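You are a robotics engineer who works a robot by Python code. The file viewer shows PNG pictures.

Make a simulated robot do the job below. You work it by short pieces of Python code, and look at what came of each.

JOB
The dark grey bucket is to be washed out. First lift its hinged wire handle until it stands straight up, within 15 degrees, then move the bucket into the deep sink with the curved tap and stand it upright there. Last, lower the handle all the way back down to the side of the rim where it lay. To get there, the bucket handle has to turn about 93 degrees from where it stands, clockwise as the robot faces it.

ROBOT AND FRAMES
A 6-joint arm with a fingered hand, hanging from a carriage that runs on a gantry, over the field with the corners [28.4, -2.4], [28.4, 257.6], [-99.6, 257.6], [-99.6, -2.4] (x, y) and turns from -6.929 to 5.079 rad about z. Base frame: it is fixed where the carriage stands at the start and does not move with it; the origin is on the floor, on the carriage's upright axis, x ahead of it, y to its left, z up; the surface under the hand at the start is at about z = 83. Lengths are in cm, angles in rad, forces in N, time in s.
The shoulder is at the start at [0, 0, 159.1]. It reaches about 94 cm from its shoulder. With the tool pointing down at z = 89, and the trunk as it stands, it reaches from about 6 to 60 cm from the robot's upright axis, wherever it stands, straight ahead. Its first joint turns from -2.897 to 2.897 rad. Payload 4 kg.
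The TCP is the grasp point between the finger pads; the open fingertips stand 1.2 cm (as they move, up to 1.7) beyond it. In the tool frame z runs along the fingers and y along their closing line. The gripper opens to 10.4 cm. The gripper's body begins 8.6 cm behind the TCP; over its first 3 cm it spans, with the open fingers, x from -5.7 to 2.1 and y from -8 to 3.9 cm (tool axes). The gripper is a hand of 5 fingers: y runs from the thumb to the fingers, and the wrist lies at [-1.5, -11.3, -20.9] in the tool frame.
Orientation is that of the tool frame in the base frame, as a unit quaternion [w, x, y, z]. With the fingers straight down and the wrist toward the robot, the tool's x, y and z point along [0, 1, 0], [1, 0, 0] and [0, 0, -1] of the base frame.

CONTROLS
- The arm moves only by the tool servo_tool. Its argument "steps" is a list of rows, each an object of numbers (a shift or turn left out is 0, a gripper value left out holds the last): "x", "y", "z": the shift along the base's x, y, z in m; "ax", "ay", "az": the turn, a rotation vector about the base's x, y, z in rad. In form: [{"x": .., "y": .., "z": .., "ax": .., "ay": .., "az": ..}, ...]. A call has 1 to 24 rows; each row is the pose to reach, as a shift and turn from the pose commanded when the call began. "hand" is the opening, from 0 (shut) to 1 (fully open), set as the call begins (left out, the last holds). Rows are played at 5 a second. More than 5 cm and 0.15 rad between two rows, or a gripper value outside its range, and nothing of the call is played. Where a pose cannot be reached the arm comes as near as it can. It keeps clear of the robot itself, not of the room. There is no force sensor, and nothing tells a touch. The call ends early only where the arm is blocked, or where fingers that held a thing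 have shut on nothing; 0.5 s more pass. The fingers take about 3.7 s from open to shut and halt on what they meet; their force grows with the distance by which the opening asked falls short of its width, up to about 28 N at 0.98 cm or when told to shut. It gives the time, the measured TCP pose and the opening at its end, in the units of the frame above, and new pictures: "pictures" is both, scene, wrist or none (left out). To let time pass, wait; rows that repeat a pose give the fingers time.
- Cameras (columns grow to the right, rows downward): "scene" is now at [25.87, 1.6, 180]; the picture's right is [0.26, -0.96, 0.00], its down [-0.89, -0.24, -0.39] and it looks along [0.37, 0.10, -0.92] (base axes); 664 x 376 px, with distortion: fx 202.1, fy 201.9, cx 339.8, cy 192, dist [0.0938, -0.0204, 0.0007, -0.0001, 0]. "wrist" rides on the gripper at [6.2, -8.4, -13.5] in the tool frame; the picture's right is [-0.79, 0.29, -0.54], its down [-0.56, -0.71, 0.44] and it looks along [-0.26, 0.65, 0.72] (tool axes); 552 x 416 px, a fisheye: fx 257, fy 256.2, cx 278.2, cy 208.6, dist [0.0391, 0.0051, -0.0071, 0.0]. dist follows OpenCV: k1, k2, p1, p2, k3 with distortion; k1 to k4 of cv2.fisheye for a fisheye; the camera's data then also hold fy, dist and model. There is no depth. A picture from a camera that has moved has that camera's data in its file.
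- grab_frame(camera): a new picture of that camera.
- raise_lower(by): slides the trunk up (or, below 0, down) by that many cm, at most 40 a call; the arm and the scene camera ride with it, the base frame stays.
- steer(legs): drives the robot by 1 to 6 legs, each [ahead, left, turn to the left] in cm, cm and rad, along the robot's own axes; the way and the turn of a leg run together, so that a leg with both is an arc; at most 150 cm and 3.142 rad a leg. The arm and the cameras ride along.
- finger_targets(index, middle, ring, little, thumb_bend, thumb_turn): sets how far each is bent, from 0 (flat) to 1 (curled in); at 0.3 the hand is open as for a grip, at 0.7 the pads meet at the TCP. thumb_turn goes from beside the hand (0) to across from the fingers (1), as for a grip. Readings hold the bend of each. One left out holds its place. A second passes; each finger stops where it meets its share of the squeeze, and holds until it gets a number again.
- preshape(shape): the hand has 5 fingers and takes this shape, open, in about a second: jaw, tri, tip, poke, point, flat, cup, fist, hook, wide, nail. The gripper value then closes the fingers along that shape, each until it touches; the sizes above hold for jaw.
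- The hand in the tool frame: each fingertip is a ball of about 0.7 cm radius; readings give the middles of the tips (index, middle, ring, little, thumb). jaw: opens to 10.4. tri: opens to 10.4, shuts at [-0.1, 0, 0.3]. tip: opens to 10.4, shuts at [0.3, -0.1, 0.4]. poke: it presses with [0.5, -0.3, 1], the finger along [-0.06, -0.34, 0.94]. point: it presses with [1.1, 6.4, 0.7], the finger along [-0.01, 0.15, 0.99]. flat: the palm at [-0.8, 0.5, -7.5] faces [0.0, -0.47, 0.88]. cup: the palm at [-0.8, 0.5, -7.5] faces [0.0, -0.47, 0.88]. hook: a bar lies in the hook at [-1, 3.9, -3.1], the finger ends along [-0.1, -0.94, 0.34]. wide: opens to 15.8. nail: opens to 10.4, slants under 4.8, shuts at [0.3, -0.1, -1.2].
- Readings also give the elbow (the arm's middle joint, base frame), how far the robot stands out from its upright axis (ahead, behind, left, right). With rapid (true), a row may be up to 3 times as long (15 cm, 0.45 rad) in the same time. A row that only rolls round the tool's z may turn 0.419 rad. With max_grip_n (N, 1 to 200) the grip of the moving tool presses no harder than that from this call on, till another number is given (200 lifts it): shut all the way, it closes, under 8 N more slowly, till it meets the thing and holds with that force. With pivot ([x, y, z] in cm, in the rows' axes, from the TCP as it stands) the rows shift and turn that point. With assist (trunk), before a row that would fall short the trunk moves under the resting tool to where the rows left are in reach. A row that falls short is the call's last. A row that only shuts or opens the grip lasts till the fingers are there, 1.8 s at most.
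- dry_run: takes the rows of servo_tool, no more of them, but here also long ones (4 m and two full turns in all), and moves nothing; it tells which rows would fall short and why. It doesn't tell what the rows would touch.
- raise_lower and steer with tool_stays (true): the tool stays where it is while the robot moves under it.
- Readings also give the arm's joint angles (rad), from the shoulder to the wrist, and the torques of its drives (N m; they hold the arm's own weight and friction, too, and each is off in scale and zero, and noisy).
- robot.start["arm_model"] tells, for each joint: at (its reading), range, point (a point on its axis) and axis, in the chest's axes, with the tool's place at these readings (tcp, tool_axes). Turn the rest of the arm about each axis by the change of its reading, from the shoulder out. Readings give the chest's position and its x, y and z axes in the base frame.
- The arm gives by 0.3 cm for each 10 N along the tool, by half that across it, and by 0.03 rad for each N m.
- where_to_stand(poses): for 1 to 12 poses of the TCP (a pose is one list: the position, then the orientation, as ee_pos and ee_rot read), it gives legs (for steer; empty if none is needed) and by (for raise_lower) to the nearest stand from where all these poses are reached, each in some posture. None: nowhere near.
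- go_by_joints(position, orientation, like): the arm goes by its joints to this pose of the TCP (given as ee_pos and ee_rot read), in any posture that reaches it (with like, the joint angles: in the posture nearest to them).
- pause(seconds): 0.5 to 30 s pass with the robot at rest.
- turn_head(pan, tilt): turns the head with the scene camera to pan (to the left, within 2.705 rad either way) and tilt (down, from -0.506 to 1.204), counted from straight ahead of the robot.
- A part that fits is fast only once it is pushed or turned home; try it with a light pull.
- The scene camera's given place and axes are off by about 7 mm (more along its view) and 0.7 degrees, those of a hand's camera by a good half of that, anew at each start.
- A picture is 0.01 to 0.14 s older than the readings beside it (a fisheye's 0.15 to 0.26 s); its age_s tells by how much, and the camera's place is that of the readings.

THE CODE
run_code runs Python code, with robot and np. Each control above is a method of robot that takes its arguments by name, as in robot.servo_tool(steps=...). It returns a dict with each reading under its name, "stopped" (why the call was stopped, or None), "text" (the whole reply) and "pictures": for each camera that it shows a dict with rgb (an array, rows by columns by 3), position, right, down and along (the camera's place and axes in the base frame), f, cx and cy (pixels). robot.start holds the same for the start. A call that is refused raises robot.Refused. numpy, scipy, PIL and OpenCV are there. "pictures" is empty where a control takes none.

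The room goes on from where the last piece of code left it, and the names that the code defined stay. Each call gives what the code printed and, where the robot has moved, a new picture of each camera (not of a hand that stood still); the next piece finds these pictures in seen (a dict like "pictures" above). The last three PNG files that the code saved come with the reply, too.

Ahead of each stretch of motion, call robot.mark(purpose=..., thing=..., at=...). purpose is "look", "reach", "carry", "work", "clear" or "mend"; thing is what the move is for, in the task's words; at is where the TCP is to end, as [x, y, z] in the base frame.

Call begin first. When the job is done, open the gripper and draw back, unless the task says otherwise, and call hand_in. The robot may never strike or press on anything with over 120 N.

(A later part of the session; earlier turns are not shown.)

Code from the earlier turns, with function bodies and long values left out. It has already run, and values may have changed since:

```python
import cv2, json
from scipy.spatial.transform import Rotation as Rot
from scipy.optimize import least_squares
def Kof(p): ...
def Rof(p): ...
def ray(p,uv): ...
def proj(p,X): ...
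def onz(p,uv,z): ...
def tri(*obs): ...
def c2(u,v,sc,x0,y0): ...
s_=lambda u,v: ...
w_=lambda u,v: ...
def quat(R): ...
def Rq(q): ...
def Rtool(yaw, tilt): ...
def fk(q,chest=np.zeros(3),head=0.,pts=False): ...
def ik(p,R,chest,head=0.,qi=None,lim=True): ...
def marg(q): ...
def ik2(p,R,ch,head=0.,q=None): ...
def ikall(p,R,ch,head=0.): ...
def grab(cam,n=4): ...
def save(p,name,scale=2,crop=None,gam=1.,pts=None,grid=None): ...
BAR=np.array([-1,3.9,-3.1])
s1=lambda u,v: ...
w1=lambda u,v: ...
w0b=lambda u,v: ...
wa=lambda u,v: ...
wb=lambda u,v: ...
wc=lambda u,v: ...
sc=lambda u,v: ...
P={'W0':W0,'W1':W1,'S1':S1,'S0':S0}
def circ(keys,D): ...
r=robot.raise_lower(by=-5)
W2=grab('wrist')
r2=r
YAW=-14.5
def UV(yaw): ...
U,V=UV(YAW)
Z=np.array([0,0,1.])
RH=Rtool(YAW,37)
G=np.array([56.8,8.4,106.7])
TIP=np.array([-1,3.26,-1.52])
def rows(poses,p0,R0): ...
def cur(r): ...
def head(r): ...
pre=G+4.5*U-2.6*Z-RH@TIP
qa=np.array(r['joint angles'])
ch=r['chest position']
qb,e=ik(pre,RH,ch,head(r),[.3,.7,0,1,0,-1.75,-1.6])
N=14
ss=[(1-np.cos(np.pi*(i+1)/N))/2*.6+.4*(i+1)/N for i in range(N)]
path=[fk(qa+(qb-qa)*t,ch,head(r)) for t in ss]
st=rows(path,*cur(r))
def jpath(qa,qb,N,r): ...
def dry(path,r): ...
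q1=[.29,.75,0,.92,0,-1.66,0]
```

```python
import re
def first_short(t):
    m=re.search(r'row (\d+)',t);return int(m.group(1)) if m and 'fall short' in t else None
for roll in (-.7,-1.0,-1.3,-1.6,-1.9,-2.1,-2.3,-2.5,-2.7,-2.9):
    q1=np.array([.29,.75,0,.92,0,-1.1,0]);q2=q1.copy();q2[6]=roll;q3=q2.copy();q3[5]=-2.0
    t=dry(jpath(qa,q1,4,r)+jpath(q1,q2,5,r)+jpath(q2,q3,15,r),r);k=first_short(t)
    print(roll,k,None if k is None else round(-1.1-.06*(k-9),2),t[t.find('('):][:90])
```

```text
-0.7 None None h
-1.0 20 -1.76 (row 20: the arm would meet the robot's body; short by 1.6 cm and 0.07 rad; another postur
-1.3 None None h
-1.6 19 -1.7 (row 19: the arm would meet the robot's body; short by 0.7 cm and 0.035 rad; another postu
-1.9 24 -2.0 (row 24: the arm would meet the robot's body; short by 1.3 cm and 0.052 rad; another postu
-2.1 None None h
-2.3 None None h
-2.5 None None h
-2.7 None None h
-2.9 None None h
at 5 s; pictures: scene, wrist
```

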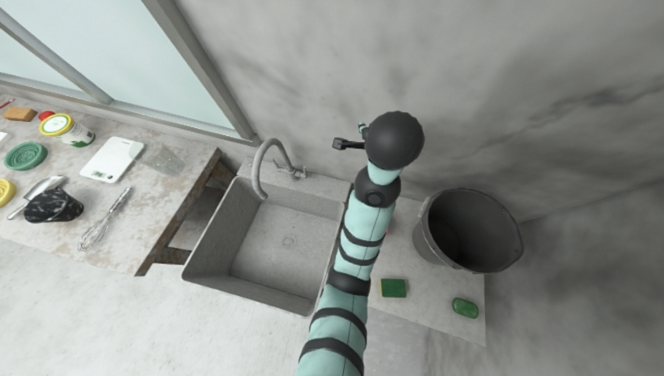

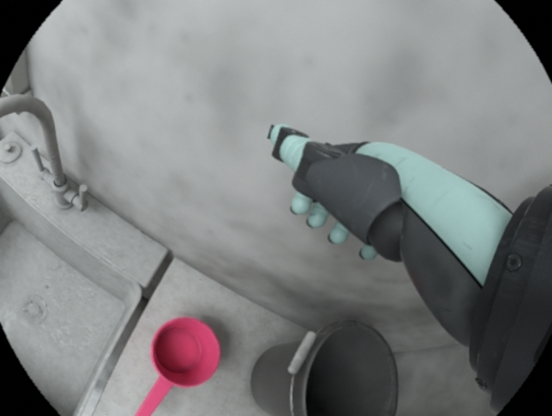

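```python
H=np.array([53.1,-5.45,107.4]);RAD=14.35
for ch in ([13,45,154],[16,48,154],[18,50,154],[20,51,154]):
    print(ch)
    for nm,p,dz in (('pre',pre,0),('in',G+.3*U-2.6*Z-RH@TIP,0),('30',H+RAD*(U*.866+Z*.5)-RH@BAR,0),('60',H+RAD*(U*.5+Z*.866)-RH@BAR,0),('top',H+RAD*Z-RH@BAR,0)):
        a=-np.arctan2(p[1]-ch[1],p[0]-ch[0])
        q,e=ik(p,RH,ch,0,[a,.7,0,1.1,0,-1.85,-2]);print('   ',nm,p,q,round(e,2))
```

```text
[13, 45, 154]
    pre [ 56.08   9.6  104.85] [ 0.62  0.57  0.    1.24 -0.   -1.81 -1.94] 0.0
    in [ 55.03   5.53 104.85] [ 0.69  0.62  0.    1.15 -0.   -1.77 -2.01] 0.0
    30 [ 54.     2.01 114.45] [ 0.74  0.73  0.    1.26 -0.   -1.98 -2.06] 0.0
    60 [ 52.68  -3.07 119.7 ] [ 0.82  0.86  0.    1.15 -0.   -2.01 -2.13] 0.58
    top [ 50.88 -10.02 121.62] [ 0.91  1.02  0.    0.9   0.   -1.92 -2.23] 0.0
[16, 48, 154]
    pre [ 56.08   9.6  104.85] [ 0.69  0.55  0.    1.27 -0.   -1.82 -2.01] 0.0
    in [ 55.03   5.53 104.85] [ 0.76  0.61  0.    1.17 -0.   -1.78 -2.08] 0.0
    30 [ 54.     2.01 114.45] [ 0.82  0.73  0.    1.26 -0.   -1.99 -2.13] 0.0
    60 [ 52.68  -3.07 119.7 ] [ 0.89  0.87  0.    1.14 -0.   -2.01 -2.2 ] 0.35
    top [ 50.88 -10.02 121.62] [ 0.98  1.05  0.    0.84  0.   -1.89 -2.29] 0.0
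[18, 50, 154]
    pre [ 56.08   9.6  104.85] [ 0.75  0.55  0.    1.28 -0.   -1.83 -2.06] 0.0
    in [ 55.03   5.53 104.85] [ 0.81  0.61  0.    1.17 -0.   -1.78 -2.13] 0.0
    30 [ 54.     2.01 114.45] [ 0.86  0.73  0.    1.25 -0.   -1.98 -2.18] 0.0
    60 [ 52.68  -3.07 119.7 ] [ 0.93  0.88  0.    1.13 -0.   -2.01 -2.25] 0.07
    top [ 50.88 -10.02 121.62] [ 1.02  1.08  0.    0.79  0.   -1.86 -2.33] 0.0
[20, 51, 154]
    pre [ 56.08   9.6  104.85] [ 0.78  0.52  0.    1.32 -0.   -1.84 -2.1 ] 0.0
    in [ 55.03   5.53 104.85] [ 0.85  0.59  0.    1.2   0.   -1.79 -2.17] 0.0
    30 [ 54.     2.01 114.45] [ 0.9   0.72  0.    1.28  0.   -1.99 -2.22] 0.0
    60 [ 52.68  -3.07 119.7 ] [ 0.97  0.87  0.    1.14 -0.   -2.01 -2.28] 0.34
    top [ 50.88 -10.02 121.62] [ 1.05  1.07  0.    0.8   0.   -1.87 -2.37] 0.0
at 5 s; pictures: none, as the robot has not moved
```

```python
def leg(a,b):
    d=np.array(b[:2])-a[:2];th=b[2]-a[2];m=a[2]+th/2
    v=np.array([[np.cos(m),np.sin(m)],[-np.sin(m),np.cos(m)]])@d/np.sinc(th/2/np.pi)
    return [float(v[0]),float(v[1]),float(th)]
def along(a,l,t):
    th=l[2]*t;m=a[2]+th/2
    d=np.array([[np.cos(m),-np.sin(m)],[np.sin(m),np.cos(m)]])@np.array(l[:2])*t*np.sinc(th/2/np.pi)
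    return np.array([a[0]+d[0],a[1]+d[1],a[2]+th])
a=np.array([-.05,30.03,.0015]);L=leg(a,[15.5,49.5,-.7]);print(L)
for t in np.linspace(0,1,6):
    b=along(a,L,t);print(b,b[:2]+Rot.from_euler('z',b[2]).as_matrix()[:2,:2]@[62.8,4])
robot.mark(purpose="reach",thing="bucket handle",at=[58.2,14.4,132.2])
r=robot.steer(legs=[L]);print(r['text'])
```

```text
[8.114092424374173, 24.106956367396545, -0.7014999999999999]
[-0.05 30.03  0.  ] [62.74 34.12]
[ 1.9  34.72 -0.14] [64.65 30.  ]
[ 4.48 39.1  -0.28] [65.96 25.65]
[ 7.66 43.07 -0.42] [66.64 21.15]
[11.35 46.56 -0.56] [66.69 16.61]
[15.5 49.5 -0.7] [66.11 12.1 ]
clock: 7.3
ee_pos: [57.9, 13.41, 132.02]
ee_rot: [0.0, 0.908, 0.418, 0.0]
grip_width: 3.98
shape: hook
bend: [0.6, 0.52, 0.58, 0.67, 0.78, 0.13]
fingertips: [[0.93, 3.38, -1.55], [-1.09, 3.71, -1.07], [-2.9, 3.14, -1.48], [-4.79, 2.09, -3.09], [4.88, 4.86, -4.13]]
joint angles: [0.016, 0.641, 0.0, 2.011, 0.021, -2.007, -0.03]
joint torques: [-0.03, 18.21, 1.58, 5.96, -0.02, 0.9, -0.09]
elbow: [34.39, 31.92, 126.25]
trunk travel left (down, up): [-49.1, 10.7]
robot x, y, heading: [15.67, 48.59, -0.704]
stands out: [63.2, 9.4, 9.4, 9.4]
chest position: [15.45, 48.91, 154.09]
chest axes: [[0.7605, -0.6493, 0.0], [0.6493, 0.7605, 0.0], [0.0, 0.0, 1.0]]
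head pan, tilt: [0.265, 1.176]
at 7 s; pictures: scene, wrist
```

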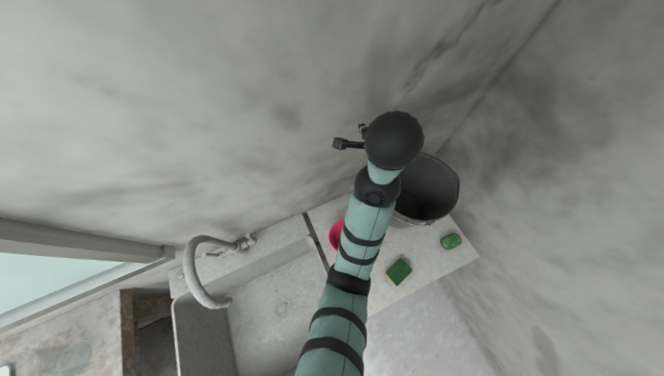

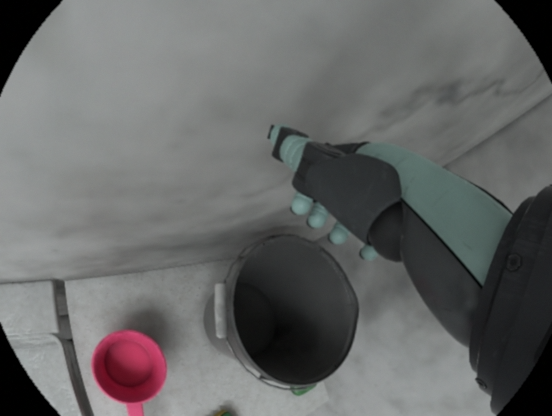

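```python
W3=grab('wrist');S3=grab('scene');r3=r
from scipy.interpolate import PchipInterpolator as PC
qa=np.array(r['joint angles']);ch=r['chest position'];hd=head(r)
p0,R0=cur(r);print(fk(qa,ch,hd)[0]-p0)
qb,e=ik(pre,RH,ch,hd,[0,.6,0,1.2,0,-1.8,-2]);print(qb,e)
T0=p0+R0@TIP;T1=pre+RH@TIP
def approach(pk,N=16):
    pit=PC([0,.36,.8,1],[qa[5],pk,pk-.03,qb[5]]);rol=PC([0,.36,.8,1],[qa[6],-.8,-1.8,qb[6]])
    q=qa.copy();out=[];Q=[]
    for i in range(N):
        t=(i+1)/N;s=.5*t+.25*(1-np.cos(np.pi*t));T=T0+(T1-T0)*s+np.sin(np.pi*s)*(2.5*U-1.5*V)
        q[4]=qa[4]*max(0,1-4*t);q[5]=pit(t);q[6]=rol(t)
        def f(x):
            q[[0,1,3]]=x;p,R=fk(q,ch,hd);return p+R@TIP-T
        q[[0,1,3]]=least_squares(f,q[[0,1,3]]).x;out.append(fk(q,ch,hd));Q.append(q.copy())
    out[-1]=(pre,RH);return out,np.array(Q)
for pk in (-1.62,-1.55,-1.5,-1.42):
    path,Q=approach(pk,18);print(pk,dry(path,r))
print(Q)
save(W3,'w.png',7,(195,225,375,400),.7)
```

```text
[0.06 0.02 0.1 ]
[-0.01  0.58  0.    1.22 -0.   -1.8  -2.02] 7.688126903286486e-14
-1.62 would fall short: row 10, 11, 12, 13, 14, 15, 16, 17, 18 (row 10: the arm would meet the robot's body; short by 1.4 cm and 0.122 rad; another posture of the arm reaches the last pose; with assist the robot looks for a place from which the rows are in reach)
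-1.55 every row is in reach
-1.5 every row is in reach
-1.42 every row is in reach
[[ 0.01  0.54  0.    2.09  0.02 -1.87 -0.15]
 [ 0.01  0.45  0.    2.15  0.01 -1.75 -0.26]
 [ 0.    0.37  0.    2.18  0.01 -1.63 -0.38]
 [-0.    0.3   0.    2.19  0.   -1.53 -0.5 ]
 [-0.01  0.24  0.    2.2   0.   -1.46 -0.62]
 [-0.01  0.2   0.    2.19  0.   -1.42 -0.74]
 [-0.02  0.18  0.    2.17  0.   -1.42 -0.87]
 [-0.02  0.17  0.    2.14  0.   -1.42 -1.  ]
 [-0.02  0.16  0.    2.1   0.   -1.42 -1.14]
 [-0.02  0.16  0.    2.06  0.   -1.43 -1.28]
 [-0.02  0.16  0.    2.01  0.   -1.43 -1.42]
 [-0.02  0.17  0.    1.96  0.   -1.43 -1.55]
 [-0.02  0.18  0.    1.9   0.   -1.44 -1.67]
 [-0.02  0.2   0.    1.84  0.   -1.45 -1.77]
 [-0.01  0.23  0.    1.78  0.   -1.47 -1.85]
 [-0.01  0.3   0.    1.68  0.   -1.55 -1.91]
 [-0.01  0.4   0.    1.52  0.   -1.67 -1.97]
 [-0.01  0.58  0.    1.22  0.   -1.8  -2.02]]
at 7 s; pictures: scene, wrist, w.png
```

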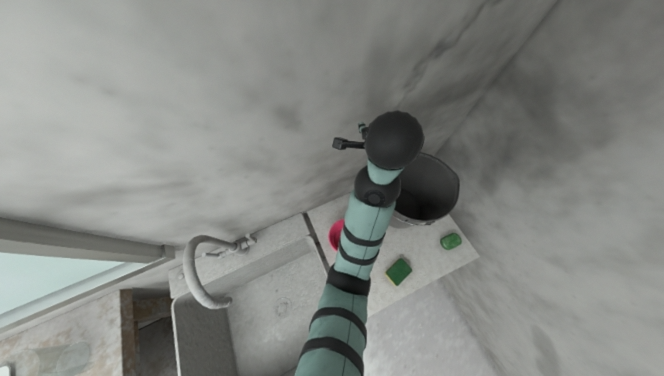

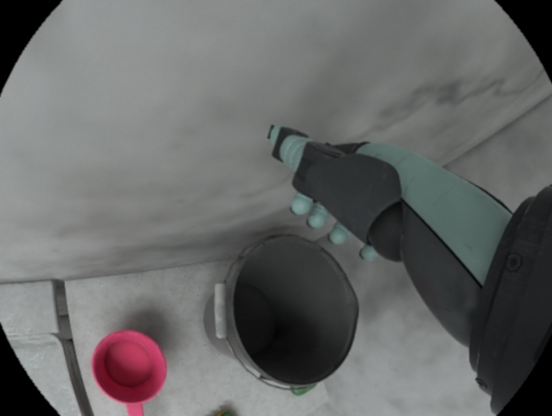

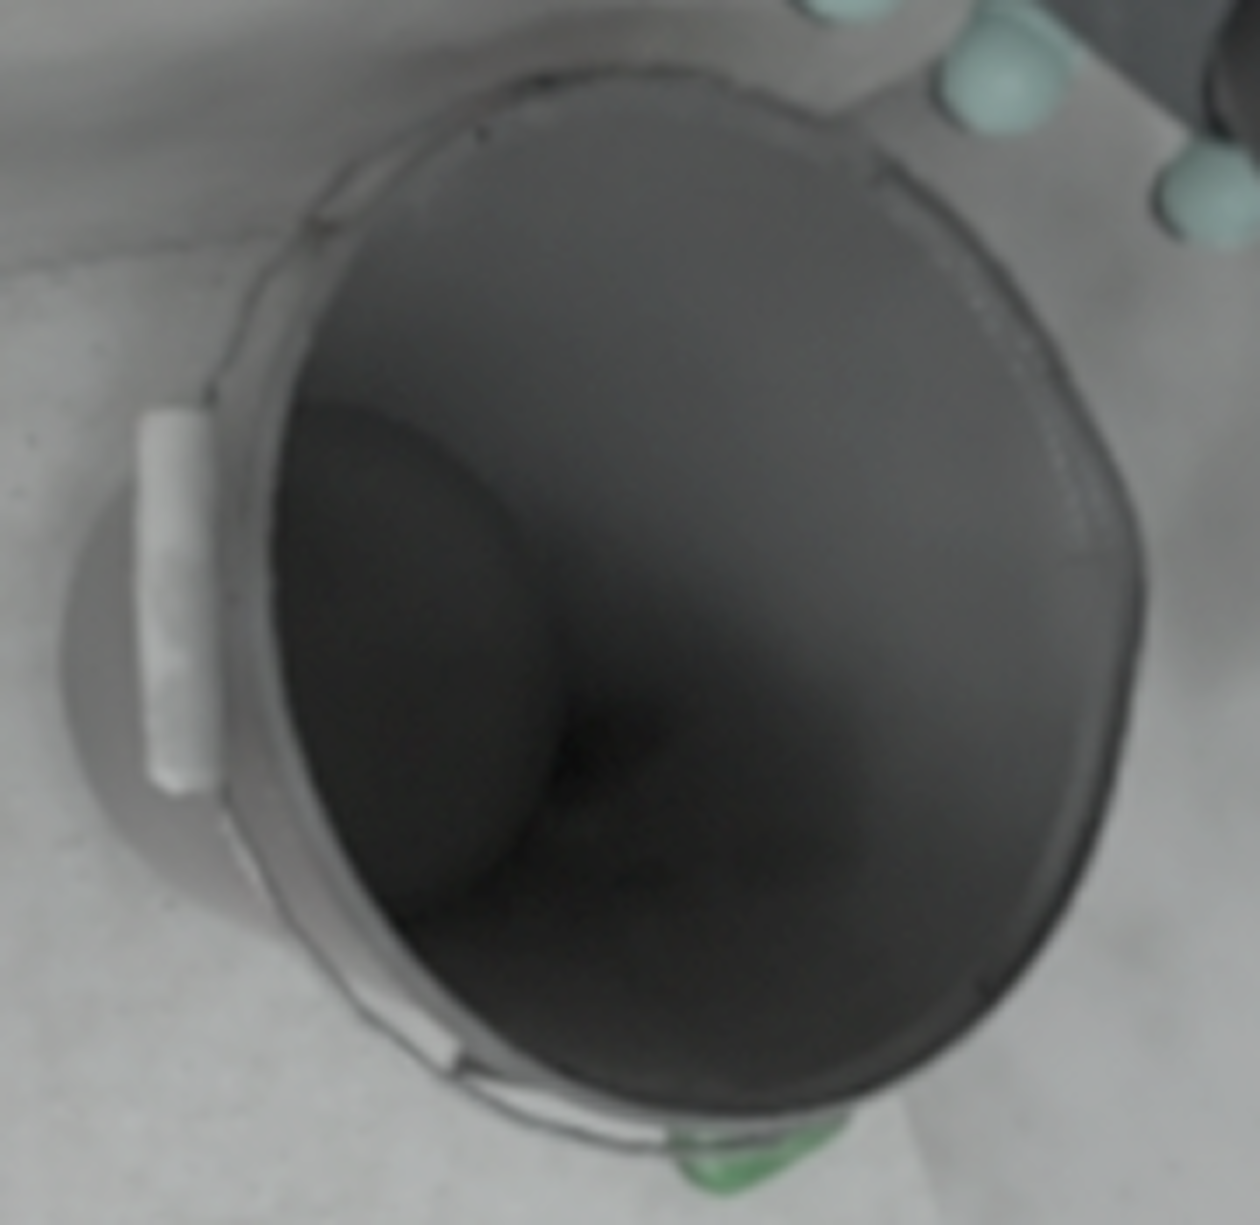

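```python
from scipy.spatial.transform import Slerp
def resample(poses,p0,R0,N,wrot=30.,ease=.5):
    Ps=np.array([p0]+[p for p,R in poses]);Rs=Rot.from_matrix([R0]+[R for p,R in poses])
    d=np.hypot(np.linalg.norm(np.diff(Ps,axis=0),axis=1),wrot*(Rs[1:]*Rs[:-1].inv()).magnitude())+1e-6
    s=np.r_[0,np.cumsum(d)];s/=s[-1];t=(np.arange(N)+1)/N;t=np.clip((1-ease)*t+ease*(1-np.cos(np.pi*t))/2,0,1)
    RR=Slerp(s,Rs)(t).as_matrix()
    return [(np.array([np.interp(x,s,Ps[:,k]) for k in range(3)]),R) for x,R in zip(t,RR)]
def stepsize(path,p0,R0):
    Ps=np.array([p0]+[p for p,R in path]);Rs=Rot.from_matrix([R0]+[R for p,R in path])
    return np.linalg.norm(np.diff(Ps,axis=0),axis=1).max(),(Rs[1:]*Rs[:-1].inv()).magnitude().max()
fine,Q=approach(-1.49,80);path=resample(fine,p0,R0,20,60,.3);print(stepsize(path,p0,R0));t=dry(path,r);print(t)
FT=np.array(r['fingertips'])
for p,R in path[9:]:
    X=p+FT@R.T;print(p,np.hypot(*(X[:,:2]-H[:2]).T).min().round(1),X[:,2].min().round(1),X[:,0].max().round(1))
if 'every' in t and stepsize(path,p0,R0)[1]<.149:
    robot.mark(purpose="reach",thing="bucket handle",at=list(map(float,pre)))
    r=robot.servo_tool(steps=rows(path,p0,R0));print(r['text']);CMD=(pre.copy(),RH.copy())
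    W4=grab('wrist');r4=r;save(W4,'w.png',3,(100,60,500,416),.8)
```

```text
(np.float64(2.0159270256670365), np.float64(0.1480450421055933))
every row is in reach
[ 54.52  13.66 117.5 ] 18.7 116.4 58.4
[ 54.43  13.34 115.83] 19.0 114.1 58.5
[ 54.45  12.91 114.16] 19.3 112.0 58.8
[ 54.59  12.39 112.47] 19.5 109.9 59.3
[ 54.82  11.79 110.73] 19.5 108.0 59.7
[ 55.12  11.14 108.84] 19.3 106.1 60.1
[ 55.4   10.6  107.36] 19.1 105.0 60.6
[ 55.64  10.22 106.4 ] 19.0 104.7 60.9
[ 55.82   9.95 105.72] 18.9 104.3 61.2
[ 55.97   9.75 105.22] 18.9 103.8 61.4
[ 56.08   9.6  104.85] 18.8 103.5 61.6
clock: 11.8
ee_pos: [56.29, 9.52, 105.03]
ee_rot: [-0.039, 0.119, 0.941, -0.315]
grip_width: 3.98
shape: hook
bend: [0.6, 0.52, 0.58, 0.67, 0.78, 0.13]
fingertips: [[0.93, 3.38, -1.55], [-1.09, 3.71, -1.07], [-2.9, 3.14, -1.48], [-4.79, 2.09, -3.09], [4.88, 4.86, -4.13]]
joint angles: [-0.007, 0.583, 0.0, 1.218, -0.002, -1.801, -2.019]
joint torques: [0.01, 19.67, 1.41, 8.42, 0.12, -0.04, -0.19]
elbow: [33.53, 33.66, 124.81]
joints allow a turn about the tool's z of: [0.349, -0.524]
trunk travel left (down, up): [-49.1, 10.7]
robot x, y, heading: [15.68, 48.61, -0.704]
stands out: [60.3, 9.4, 9.4, 9.4]
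chest position: [15.46, 48.93, 154.09]
chest axes: [[0.7603, -0.6495, -0.0001], [0.6495, 0.7603, 0.0], [0.0001, 0.0, 1.0]]
head pan, tilt: [0.265, 1.176]
at 12 s; pictures: scene, wrist, w.png
```

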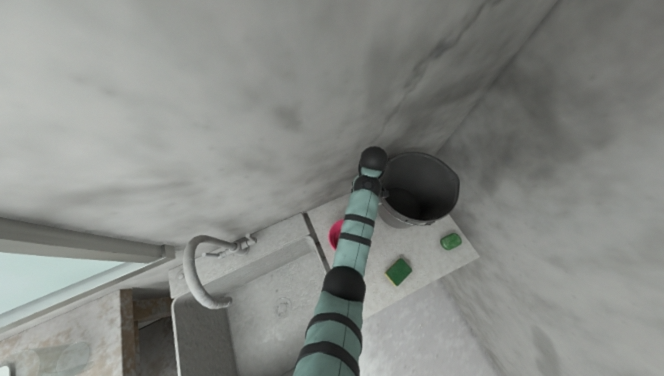

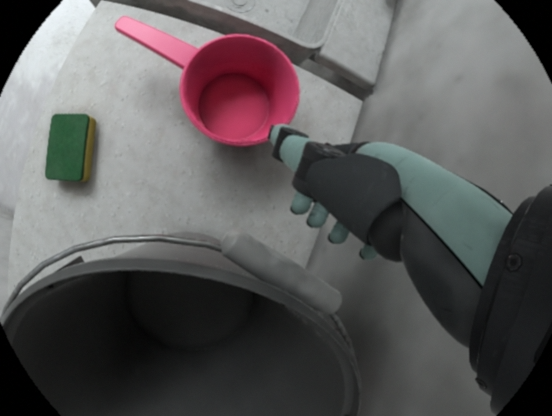

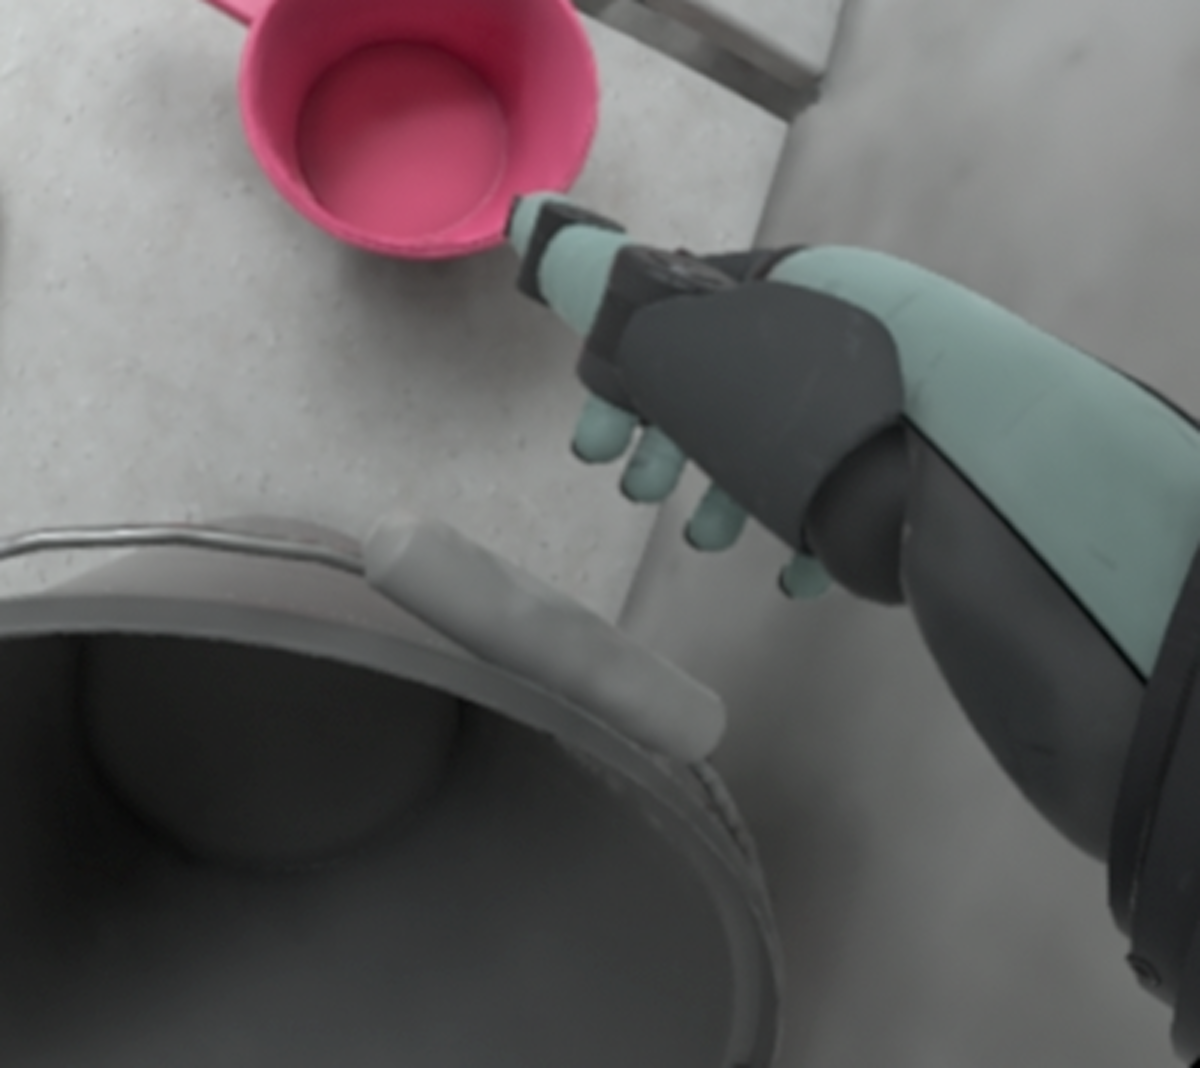

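```python
w4=lambda u,v:c2(u,v,3,100,60); w3=lambda u,v:c2(u,v,7,195,225); w2=lambda u,v:c2(u,v,8,240,310); wf=lambda u,v:c2(u,v,7,250,110)
P.update(W2=W2,W3=W3,W4=W4)
def corr(p,c):
    q=dict(p);R=Rof(p);q['position']=p['position']+R@c[:3];R2=R@Rot.from_rotvec(c[3:6]).as_matrix()
    q['right'],q['down'],q['along']=R2.T;return q
rimin={'W0':[wa(*q) for q in [(1060,222),(850,255),(680,320),(300,610),(215,790),(170,980)]]+[wb(*q) for q in [(112,300),(150,550),(290,780),(470,895)]],
 'W2':[w2(*q) for q in [(860,138),(740,195),(620,350),(555,510),(532,680),(538,830)]],
 'W3':[w3(*q) for q in [(315,345),(275,560),(300,770),(400,930),(530,1055),(720,1108),(900,1050),(640,105)]],
 'W4':[w4(*q) for q in [(20,638),(150,633),(300,652),(450,692),(600,770),(700,870),(735,1000)]]}
gsil={'W0':[wa(140,545),wa(330,352),wa(540,172)],
 'W2':[w2(*q) for q in [(390,455),(450,330),(535,190),(465,492),(535,355),(605,215)]],
 'W3':[w3(*q) for q in [(140,430),(137,600),(148,760),(213,430),(214,600),(222,760)]],
 'W4':[w4(*q) for q in [(455,530),(560,590),(690,675),(385,592),(450,640),(670,755)]]}
gend=[('W0',wa(185,610),-1),('W0',wa(605,205),1),('W3',w3(185,790),-1),('W3',w3(178,410),1),('W4',w4(388,548),-1)]
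lm={'tc':[('W0',w0b(403,453)),('W1',w1(512,398)),('W4',w4(789,123)),('W2',(174,257)),('W3',(64.5,280))]}
ftobs=[wf(345,675),wf(460,772),wf(612,888),wf(828,1002)]
FTW=np.array(r2['ee_pos'])+np.array(r2['fingertips'])[:4]@Rq(r2['ee_rot']).T
def f(x,sh=False):
    c=x[:6];C=x[6:9];rr=x[9];yaw=x[10];gr,gz,rad,hl=x[11:15];tc=x[15:18]
    PP={k:corr(v,c) for k,v in P.items() if k[0]=='W'};u,v=UV(yaw);g=np.r_[C[:2],gz]+gr*u
    e1=np.concatenate([(np.hypot(*(onz(PP[k],D,C[2])[:,:2]-C[:2]).T)-rr)/(.08 if k=='W4' else .18) for k,D in rimin.items()])
    e2=[]
    for k,D in gsil.items():
        n=np.cross(ray(PP[k],D),v);n/=np.linalg.norm(n,axis=1,keepdims=True);e2+=list((np.abs(n@(g-PP[k]['position']))-rad)/(.06 if k=='W4' else .15))
    e3=np.concatenate([(proj(PP[k],g+s*hl*v)-uv)/2 for k,uv,s in gend])
    e4=np.concatenate([(proj(PP[k],tc)-uv)/1 for k,uv in lm['tc']])
    e5=((proj(PP['W2'],FTW)-ftobs)/2.5).ravel()
    if sh: print(e1,np.array(e2),e3,e4,e5,sep='\n');print('grip',g)
    return np.r_[e1,e2,e3,e4,e5,c[:3]/.35,c[3:]/.007]
fit=least_squares(f,np.r_[np.zeros(6),53,-5.4,109.3,12.9,-14.5,14.35,106.7,.9,4.1,69.7,35,83],loss='soft_l1');print(np.round(fit.x,4).tolist());f(fit.x,True);CAL=fit.x[:6]
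x=fit.x;C=x[6:9];print('rim outer',np.hypot(*(onz(corr(W4,CAL),[w4(150,595),w4(300,612),w4(450,658),w4(600,725)],C[2])[:,:2]-C[:2]).T))
```

```text
[-0.4048, -0.0679, -0.4128, -0.0158, 0.0004, 0.0184, 51.8425, -4.7735, 109.0487, 12.9821, -15.8631, 14.3376, 106.8346, 0.8978, 3.9327, 68.9453, 35.4007, 83.6036]
[-1.04 -1.43 -1.47  1.54  1.24  0.97  0.37  1.26  2.39  1.26 -0.64 -0.02
 -0.77 -0.67 -1.11 -0.41  0.54 -0.43  0.48 -1.25 -0.33 -0.4  -1.46  1.58
 -0.93 -0.08  0.45  1.43  1.22  0.18 -4.05]
[-0.4   0.6  -0.26 -0.12  1.29  0.21  0.26 -0.25 -0.65 -0.79  0.04 -0.92
  0.   -0.53 -0.25 -1.12  1.25  0.48 -0.02  2.22 -0.88]
[-0.86 -0.02 -1.61  1.04 -0.11 -0.54 -0.3   1.95 -0.25 -1.83]
[-0.96  0.06  0.39 -0.54 -0.09  1.18  0.74 -0.19 -1.39  2.03]
[-0.12 -1.24  0.59 -0.93 -0.03 -1.07  0.44 -1.04]
grip [ 55.76   9.02 106.83]
rim outer [13.62 13.69 13.66 13.78]
at 12 s; pictures: none, as the robot has not moved
```

```python
P_orig=dict(P)
def g(x,sft,soff):
    for k,o in (('W0',x[18:21]),('W1',x[21:24]),('W2',x[21:24]),('W3',x[24:27])):
        P[k]=dict(P_orig[k]);P[k]['position']=P_orig[k]['position']+o
    e=f(x[:18]);e[-14:-6]*=2.5/sft
    return np.r_[e,x[18:24]/np.array([soff,soff,.15]*2),x[24:27]/.15]
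for sft,soff in ((2.5,.2),(2.5,1.),(20,.2),(20,1.)):
    ft=least_squares(g,np.r_[fit.x,np.zeros(9)],args=(sft,soff),loss='soft_l1');x=ft.x;u,v=UV(x[10])
    print(sft,soff,round(ft.cost,1),'cal',x[:3],np.degrees(x[3:6]),'C',x[6:15],'off',x[18:],'grip',np.r_[x[6:8],x[12]]+x[11]*u)
P.update(P_orig)
print(onz(W4,[w4(388,548),w4(715,730)],106.8))
print(np.array(r['ee_pos'])+np.array(r['fingertips'])@Rq(r['ee_rot']).T)
save(W4,'w.png',7,(200,180,390,340),.7)
```

```text
2.5 0.2 28.2 cal [-0.24 -0.03 -0.48] [-0.79 -0.33  0.81] C [ 52.05  -4.9  108.92  13.05 -15.49  14.41 106.65   0.91   3.96] off [ 0.42 -0.09 -0.02  0.1   0.11  0.02 -0.04  0.08 -0.01] grip [ 55.89   8.99 106.65]
2.5 1.0 25.8 cal [-0.13  0.03 -0.6 ] [-0.61 -0.68  0.59] C [ 52.23  -5.11 108.69  13.14 -15.11  14.52 106.38   0.93   4.02] off [ 0.7  -0.3  -0.02  0.1   0.15  0.02  0.04  0.01 -0.  ] grip [ 56.02   8.9  106.38]
20 0.2 26.9 cal [-0.43  0.11 -0.1 ] [-0.8  -0.27  0.6 ] C [ 52.08  -5.08 108.55  13.05 -15.33  14.4  106.26   0.91   3.95] off [ 0.38 -0.12 -0.01 -0.02  0.05 -0.04 -0.03  0.05 -0.01] grip [ 55.89   8.82 106.26]
20 1.0 24.6 cal [-0.33  0.09 -0.17] [-0.63 -0.79  0.27] C [ 52.32  -5.42 107.98  13.24 -14.78  14.62 105.63   0.94   4.07] off [ 0.65 -0.46 -0.02 -0.16  0.22 -0.01  0.02  0.02 -0.01] grip [ 56.05   8.71 105.63]
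[[ 52.51  10.21 106.8 ]
 [ 60.68   8.4  106.8 ]]
[[ 56.29  13.27 104.23]
 [ 58.24  12.74 103.65]
 [ 59.94  12.09 104.33]
 [ 61.8   11.75 106.25]
 [ 53.14  16.9  105.4 ]]
at 12 s; pictures: w.png
```

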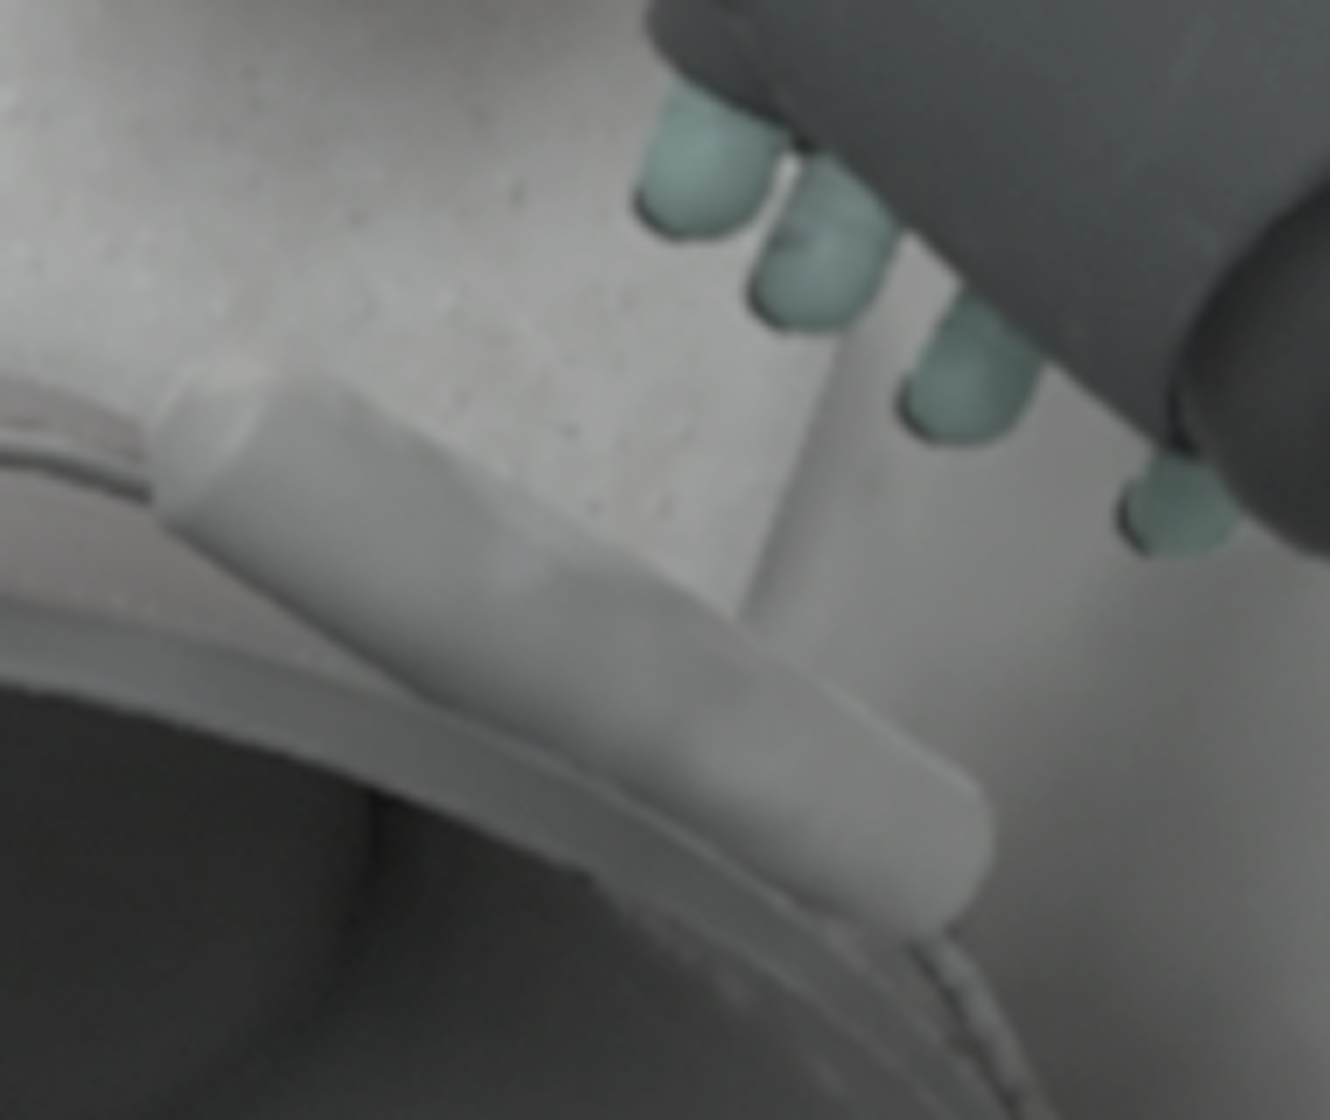

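```python
ft=least_squares(g,np.r_[fit.x,np.zeros(9)],args=(3,.4),loss='soft_l1');CAL=ft.x[:6];P.update(P_orig)
YAW=-15.3;U,V=UV(YAW);RH=Rtool(YAW,37);H=np.array([52.15,-5.0,107.2]);RAD=14.45
def tipat(rad,z): return (np.r_[H[:2],z]+rad*U-RH@TIP,RH)
def barat(th,du=0.,dr=0.):
    a=np.radians(th);return (H+(RAD+dr)*(np.cos(a)*U+np.sin(a)*Z)+du*U-RH@BAR,RH)
way=[tipat(17.8,104.1),tipat(16.3,104.0),tipat(15.15,104.1),tipat(14.75,104.7),tipat(14.75,105.7),tipat(14.75,106.9),tipat(14.75,108.1),tipat(14.6,109.3),tipat(13.95,110.3),tipat(13.0,111.2),tipat(12.0,112.2),tipat(11.1,113.3),tipat(10.5,114.1)]
print(way[-1][0],barat(35,0,-.3)[0])
rest=[barat(t,0,-.6) for t in (45,55,65,75,85,90)]
print(dry(way+rest,r))
robot.mark(purpose="reach",thing="bucket handle",at=list(map(float,way[3][0])))
r=robot.finger_targets(little=0.3);print(r['bend'],r['fingertips'],r['ee_pos'])
```

```text
[ 53.03   2.   114.85] [ 52.93   1.64 115.19]
every row is in reach
[0.6, 0.52, 0.58, 0.66, 0.78, 0.13] [[0.93, 3.38, -1.55], [-1.09, 3.71, -1.07], [-2.9, 3.14, -1.48], [-4.66, 1.93, -2.02], [4.88, 4.86, -4.13]] [56.3, 9.51, 105.04]
at 13 s; pictures: scene, wrist
```

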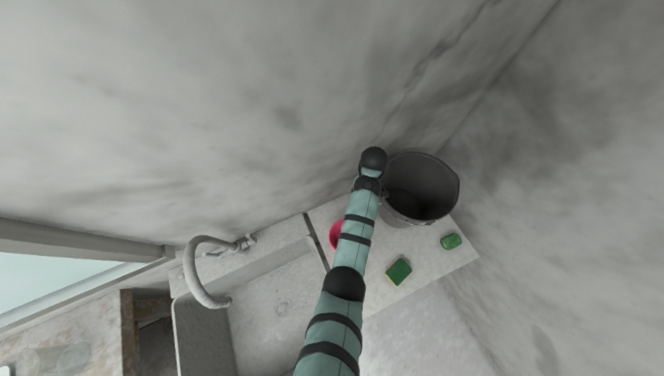

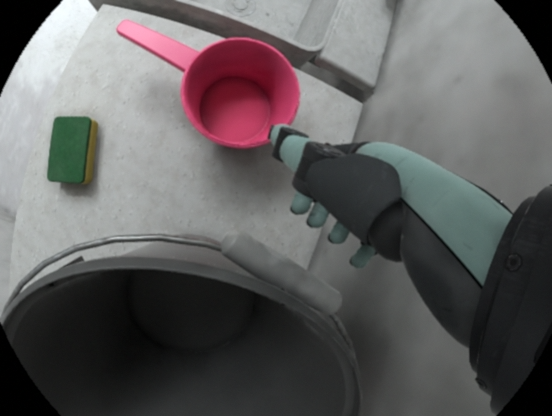

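```python
x=robot.grab_frame(camera='wrist');print(x['text']);print(r['text'])
W5=grab('wrist');print(W4['position'],W5['position'],Rot.from_matrix(Rof(W5)@Rof(W4).T).as_rotvec(degrees=True));save(W5,'w.png',5,(200,150,420,340),.7)
```

```text
taken
clock: 13.0
ee_pos: [56.3, 9.51, 105.04]
ee_rot: [-0.039, 0.12, 0.941, -0.315]
grip_width: 3.47
shape: fingers
bend: [0.6, 0.52, 0.58, 0.66, 0.78, 0.13]
fingertips: [[0.93, 3.38, -1.55], [-1.09, 3.71, -1.07], [-2.9, 3.14, -1.48], [-4.66, 1.93, -2.02], [4.88, 4.86, -4.13]]
joint angles: [-0.007, 0.583, 0.0, 1.22, 0.002, -1.801, -2.021]
joint torques: [0.36, 19.71, 1.5, 7.99, 0.08, -0.01, -0.12]
elbow: [33.53, 33.66, 124.81]
trunk travel left (down, up): [-49.1, 10.7]
robot x, y, heading: [15.68, 48.61, -0.704]
stands out: [60.3, 9.4, 9.4, 9.4]
chest position: [15.46, 48.93, 154.09]
chest axes: [[0.7603, -0.6495, 0.0], [0.6495, 0.7603, 0.0], [0.0, 0.0, 1.0]]
head pan, tilt: [0.265, 1.176]
[ 50.54  12.66 120.9 ] [ 50.54  12.75 120.86] [ 0.02 -0.12 -0.16]
at 13 s; pictures: w.png
```

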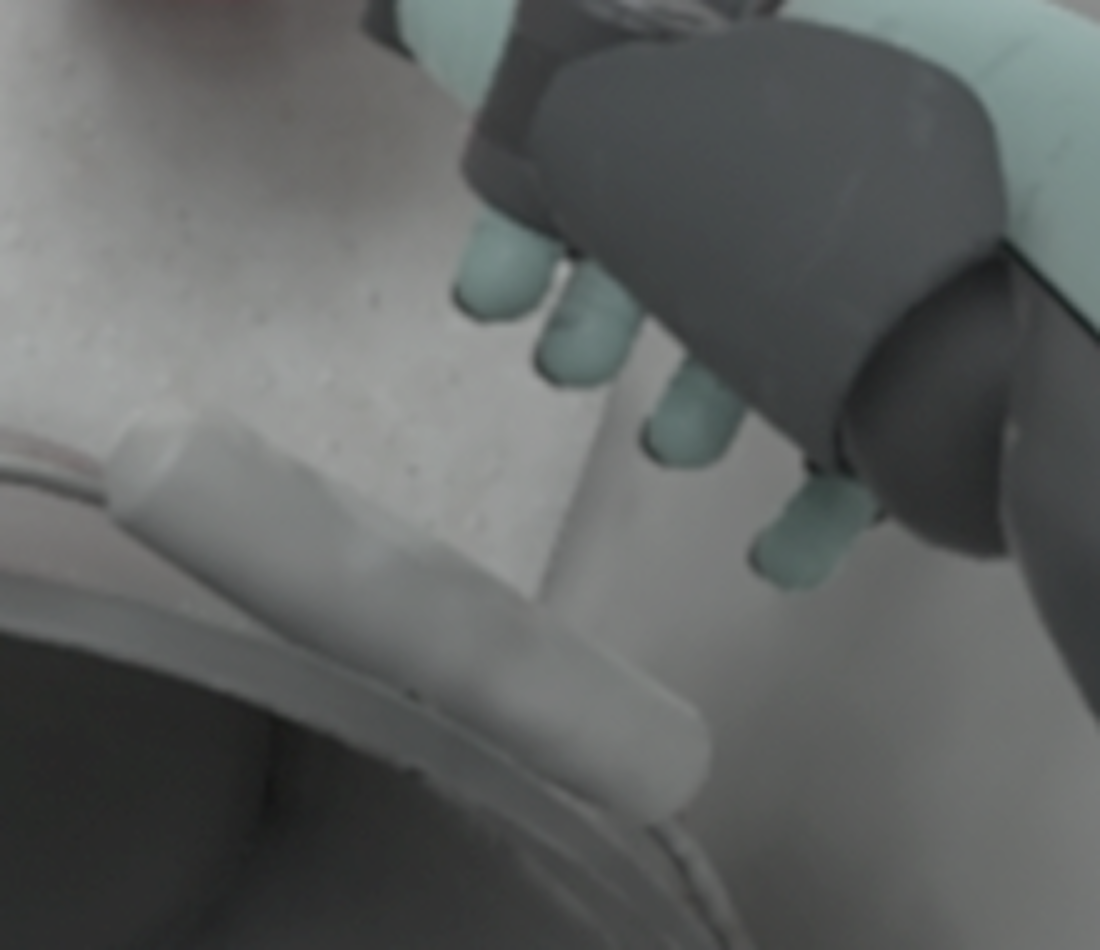

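```python
r=robot.pause(seconds=.5);print(r['clock'],r['bend'],r['fingertips'],r['ee_pos'],r['ee_rot'])
```

```text
13.5 [0.6, 0.52, 0.58, 0.59, 0.78, 0.13] [[0.93, 3.38, -1.55], [-1.09, 3.71, -1.07], [-2.9, 3.14, -1.48], [-4.78, 2.46, -1.7], [4.88, 4.86, -4.13]] [56.3, 9.51, 105.04] [-0.039, 0.12, 0.941, -0.315]
at 13 s; pictures: scene, wrist
```

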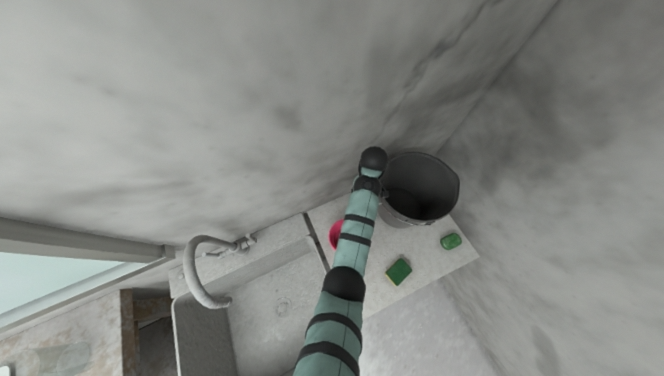

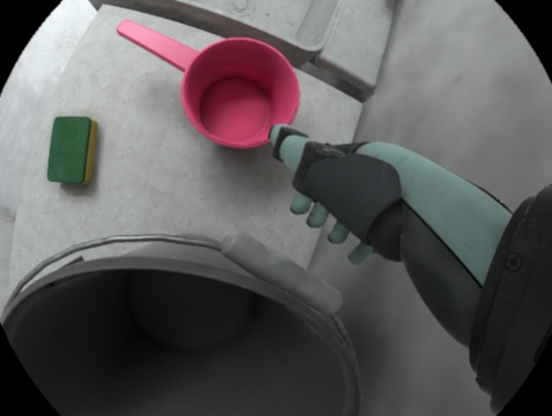

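```python
W5=grab('wrist');w5=lambda u,v:c2(u,v,5,200,150)
def flow(a,b,pts):
    ga,gb=[cv2.cvtColor(x['rgb'],cv2.COLOR_RGB2GRAY).astype(float) for x in (a,b)];gb*=ga.mean()/gb.mean()
    o=cv2.calcOpticalFlowPyrLK(ga.astype(np.uint8),np.clip(gb,0,255).astype(np.uint8),np.float32(pts).reshape(-1,1,2),None,winSize=(15,15),maxLevel=1)[0].reshape(-1,2);return o
print(flow(W4,W5,rimin['W4'])-rimin['W4'],flow(W4,W5,[w4(789,123)])-w4(789,123))
rimin['W4']=[tuple(map(float,q)) for q in flow(W4,W5,rimin['W4'])][:-1]
gsil['W4']=[w5(*q) for q in [(260,432),(440,535),(660,678),(140,540),(280,632),(610,805)]]
gend[-1]=('W4',w5(148,462),-1);lm['tc'][2]=('W4',tuple(map(float,flow(W4,W5,[w4(789,123)])[0])))
P['W4']=P_orig['W4']=W5
for sft,soff in ((2.5,.2),(20,.2),(20,1.),(3,.4)):
    ft=least_squares(g,np.r_[fit.x,np.zeros(9)],args=(sft,soff),loss='soft_l1');x=ft.x;u,v=UV(x[10])
    print(sft,soff,round(ft.cost,1),'cal',x[:3],np.degrees(x[3:6]),'C',x[6:18],'grip',np.r_[x[6:8],x[12]]+x[11]*u)
P.update(P_orig);CAL=ft.x[:6]
print('rim outer',np.hypot(*(onz(corr(W5,CAL),[w5(20,578),w5(200,615),w5(450,712),w5(600,800)],x[8])[:,:2]-x[6:8]).T))
```

```text
[[ 1.37 -1.87]
 [ 7.25 -1.22]
 [ 8.04  0.36]
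 [ 0.64 -0.25]
 [ 1.35  0.13]
 [ 0.66  0.51]
 [ 0.95  3.03]] [[0.01 2.3 ]]
2.5 0.2 23.1 cal [-0.26  0.1  -0.68] [-0.43 -0.34  0.56] C [ 52.12  -4.77 109.2   13.06 -15.14  14.32 106.79   0.93   3.93  69.05
  35.77  83.18] grip [ 55.86   9.06 106.79]
20 0.2 21.3 cal [-0.43  0.35 -0.19] [-0.35 -0.26  0.45] C [ 52.19  -4.96 108.81  13.02 -15.04  14.28 106.4    0.92   3.9   68.96
  35.41  82.98] grip [ 55.89   8.83 106.4 ]
20 1.0 19.6 cal [-0.34  0.37 -0.27] [-0.25 -0.55  0.15] C [ 52.32  -4.99 108.79  13.02 -14.67  14.29 106.38   0.93   3.92  68.81
  35.6   82.74] grip [ 55.93   8.83 106.38]
3 0.4 21.5 cal [-0.22  0.13 -0.75] [-0.38 -0.46  0.36] C [ 52.19  -4.79 109.24  13.05 -14.91  14.32 106.82   0.93   3.93  68.93
  35.81  83.15] grip [ 55.88   9.04 106.82]
rim outer [13.66 13.79 13.92 14.04]
at 13 s; pictures: none, as the robot has not moved
```

```python
YAW=-15.;U,V=UV(YAW);RH=Rtool(YAW,37);H=np.array([52.17,-4.83,107.45]);RAD=14.32
way=[tipat(18.1,104.25),tipat(17.0,104.2),tipat(15.9,104.2),tipat(15.05,104.3),tipat(14.7,104.8),tipat(14.7,105.7),tipat(14.72,106.9),tipat(14.75,108.1),tipat(14.65,109.3),tipat(14.05,110.4),tipat(13.1,111.4),tipat(12.0,112.4),tipat(11.0,113.5),tipat(10.4,114.3)]
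robot.mark(purpose="work",thing="bucket handle",at=list(map(float,barat(90)[0])))
r=robot.servo_tool(steps=rows(way,*cur(r)));print(r['text'],way[-1][0])
W6=grab('wrist')
def gripline(th,H_=None):
    a=np.radians(th);c=(H if H_ is None else H_)+RAD*(np.cos(a)*U+np.sin(a)*Z);return [c+s*V for s in np.linspace(-3.93,3.93,9)]
save(W6,'w.png',4,(130,110,440,400),.7,proj(corr(W6,CAL),gripline(35)))
```

```text
clock: 16.8
ee_pos: [52.98, 2.12, 114.9]
ee_rot: [-0.04, 0.122, 0.94, -0.315]
grip_width: 3.47
shape: fingers
bend: [0.59, 0.52, 0.57, 0.3, 0.78, 0.13]
fingertips: [[0.93, 3.38, -1.55], [-1.09, 3.71, -1.07], [-2.9, 3.14, -1.48], [-5.54, 5.48, -1.71], [4.88, 4.86, -4.13]]
joint angles: [0.126, 0.737, 0.0, 1.251, 0.002, -1.986, -2.147]
joint torques: [0.84, 21.87, 1.29, 7.55, 0.01, 0.05, -0.1]
elbow: [33.92, 28.08, 128.63]
joints allow a turn about the tool's z of: [0.873, 0.0]
trunk travel left (down, up): [-49.1, 10.7]
robot x, y, heading: [15.68, 48.61, -0.704]
stands out: [63.2, 9.4, 9.4, 14.3]
chest position: [15.47, 48.93, 154.09]
chest axes: [[0.7604, -0.6495, 0.0], [0.6495, 0.7604, 0.0001], [0.0, -0.0001, 1.0]]
head pan, tilt: [0.265, 1.176] [ 52.99   2.08 115.05]
at 17 s; pictures: scene, wrist, w.png
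```

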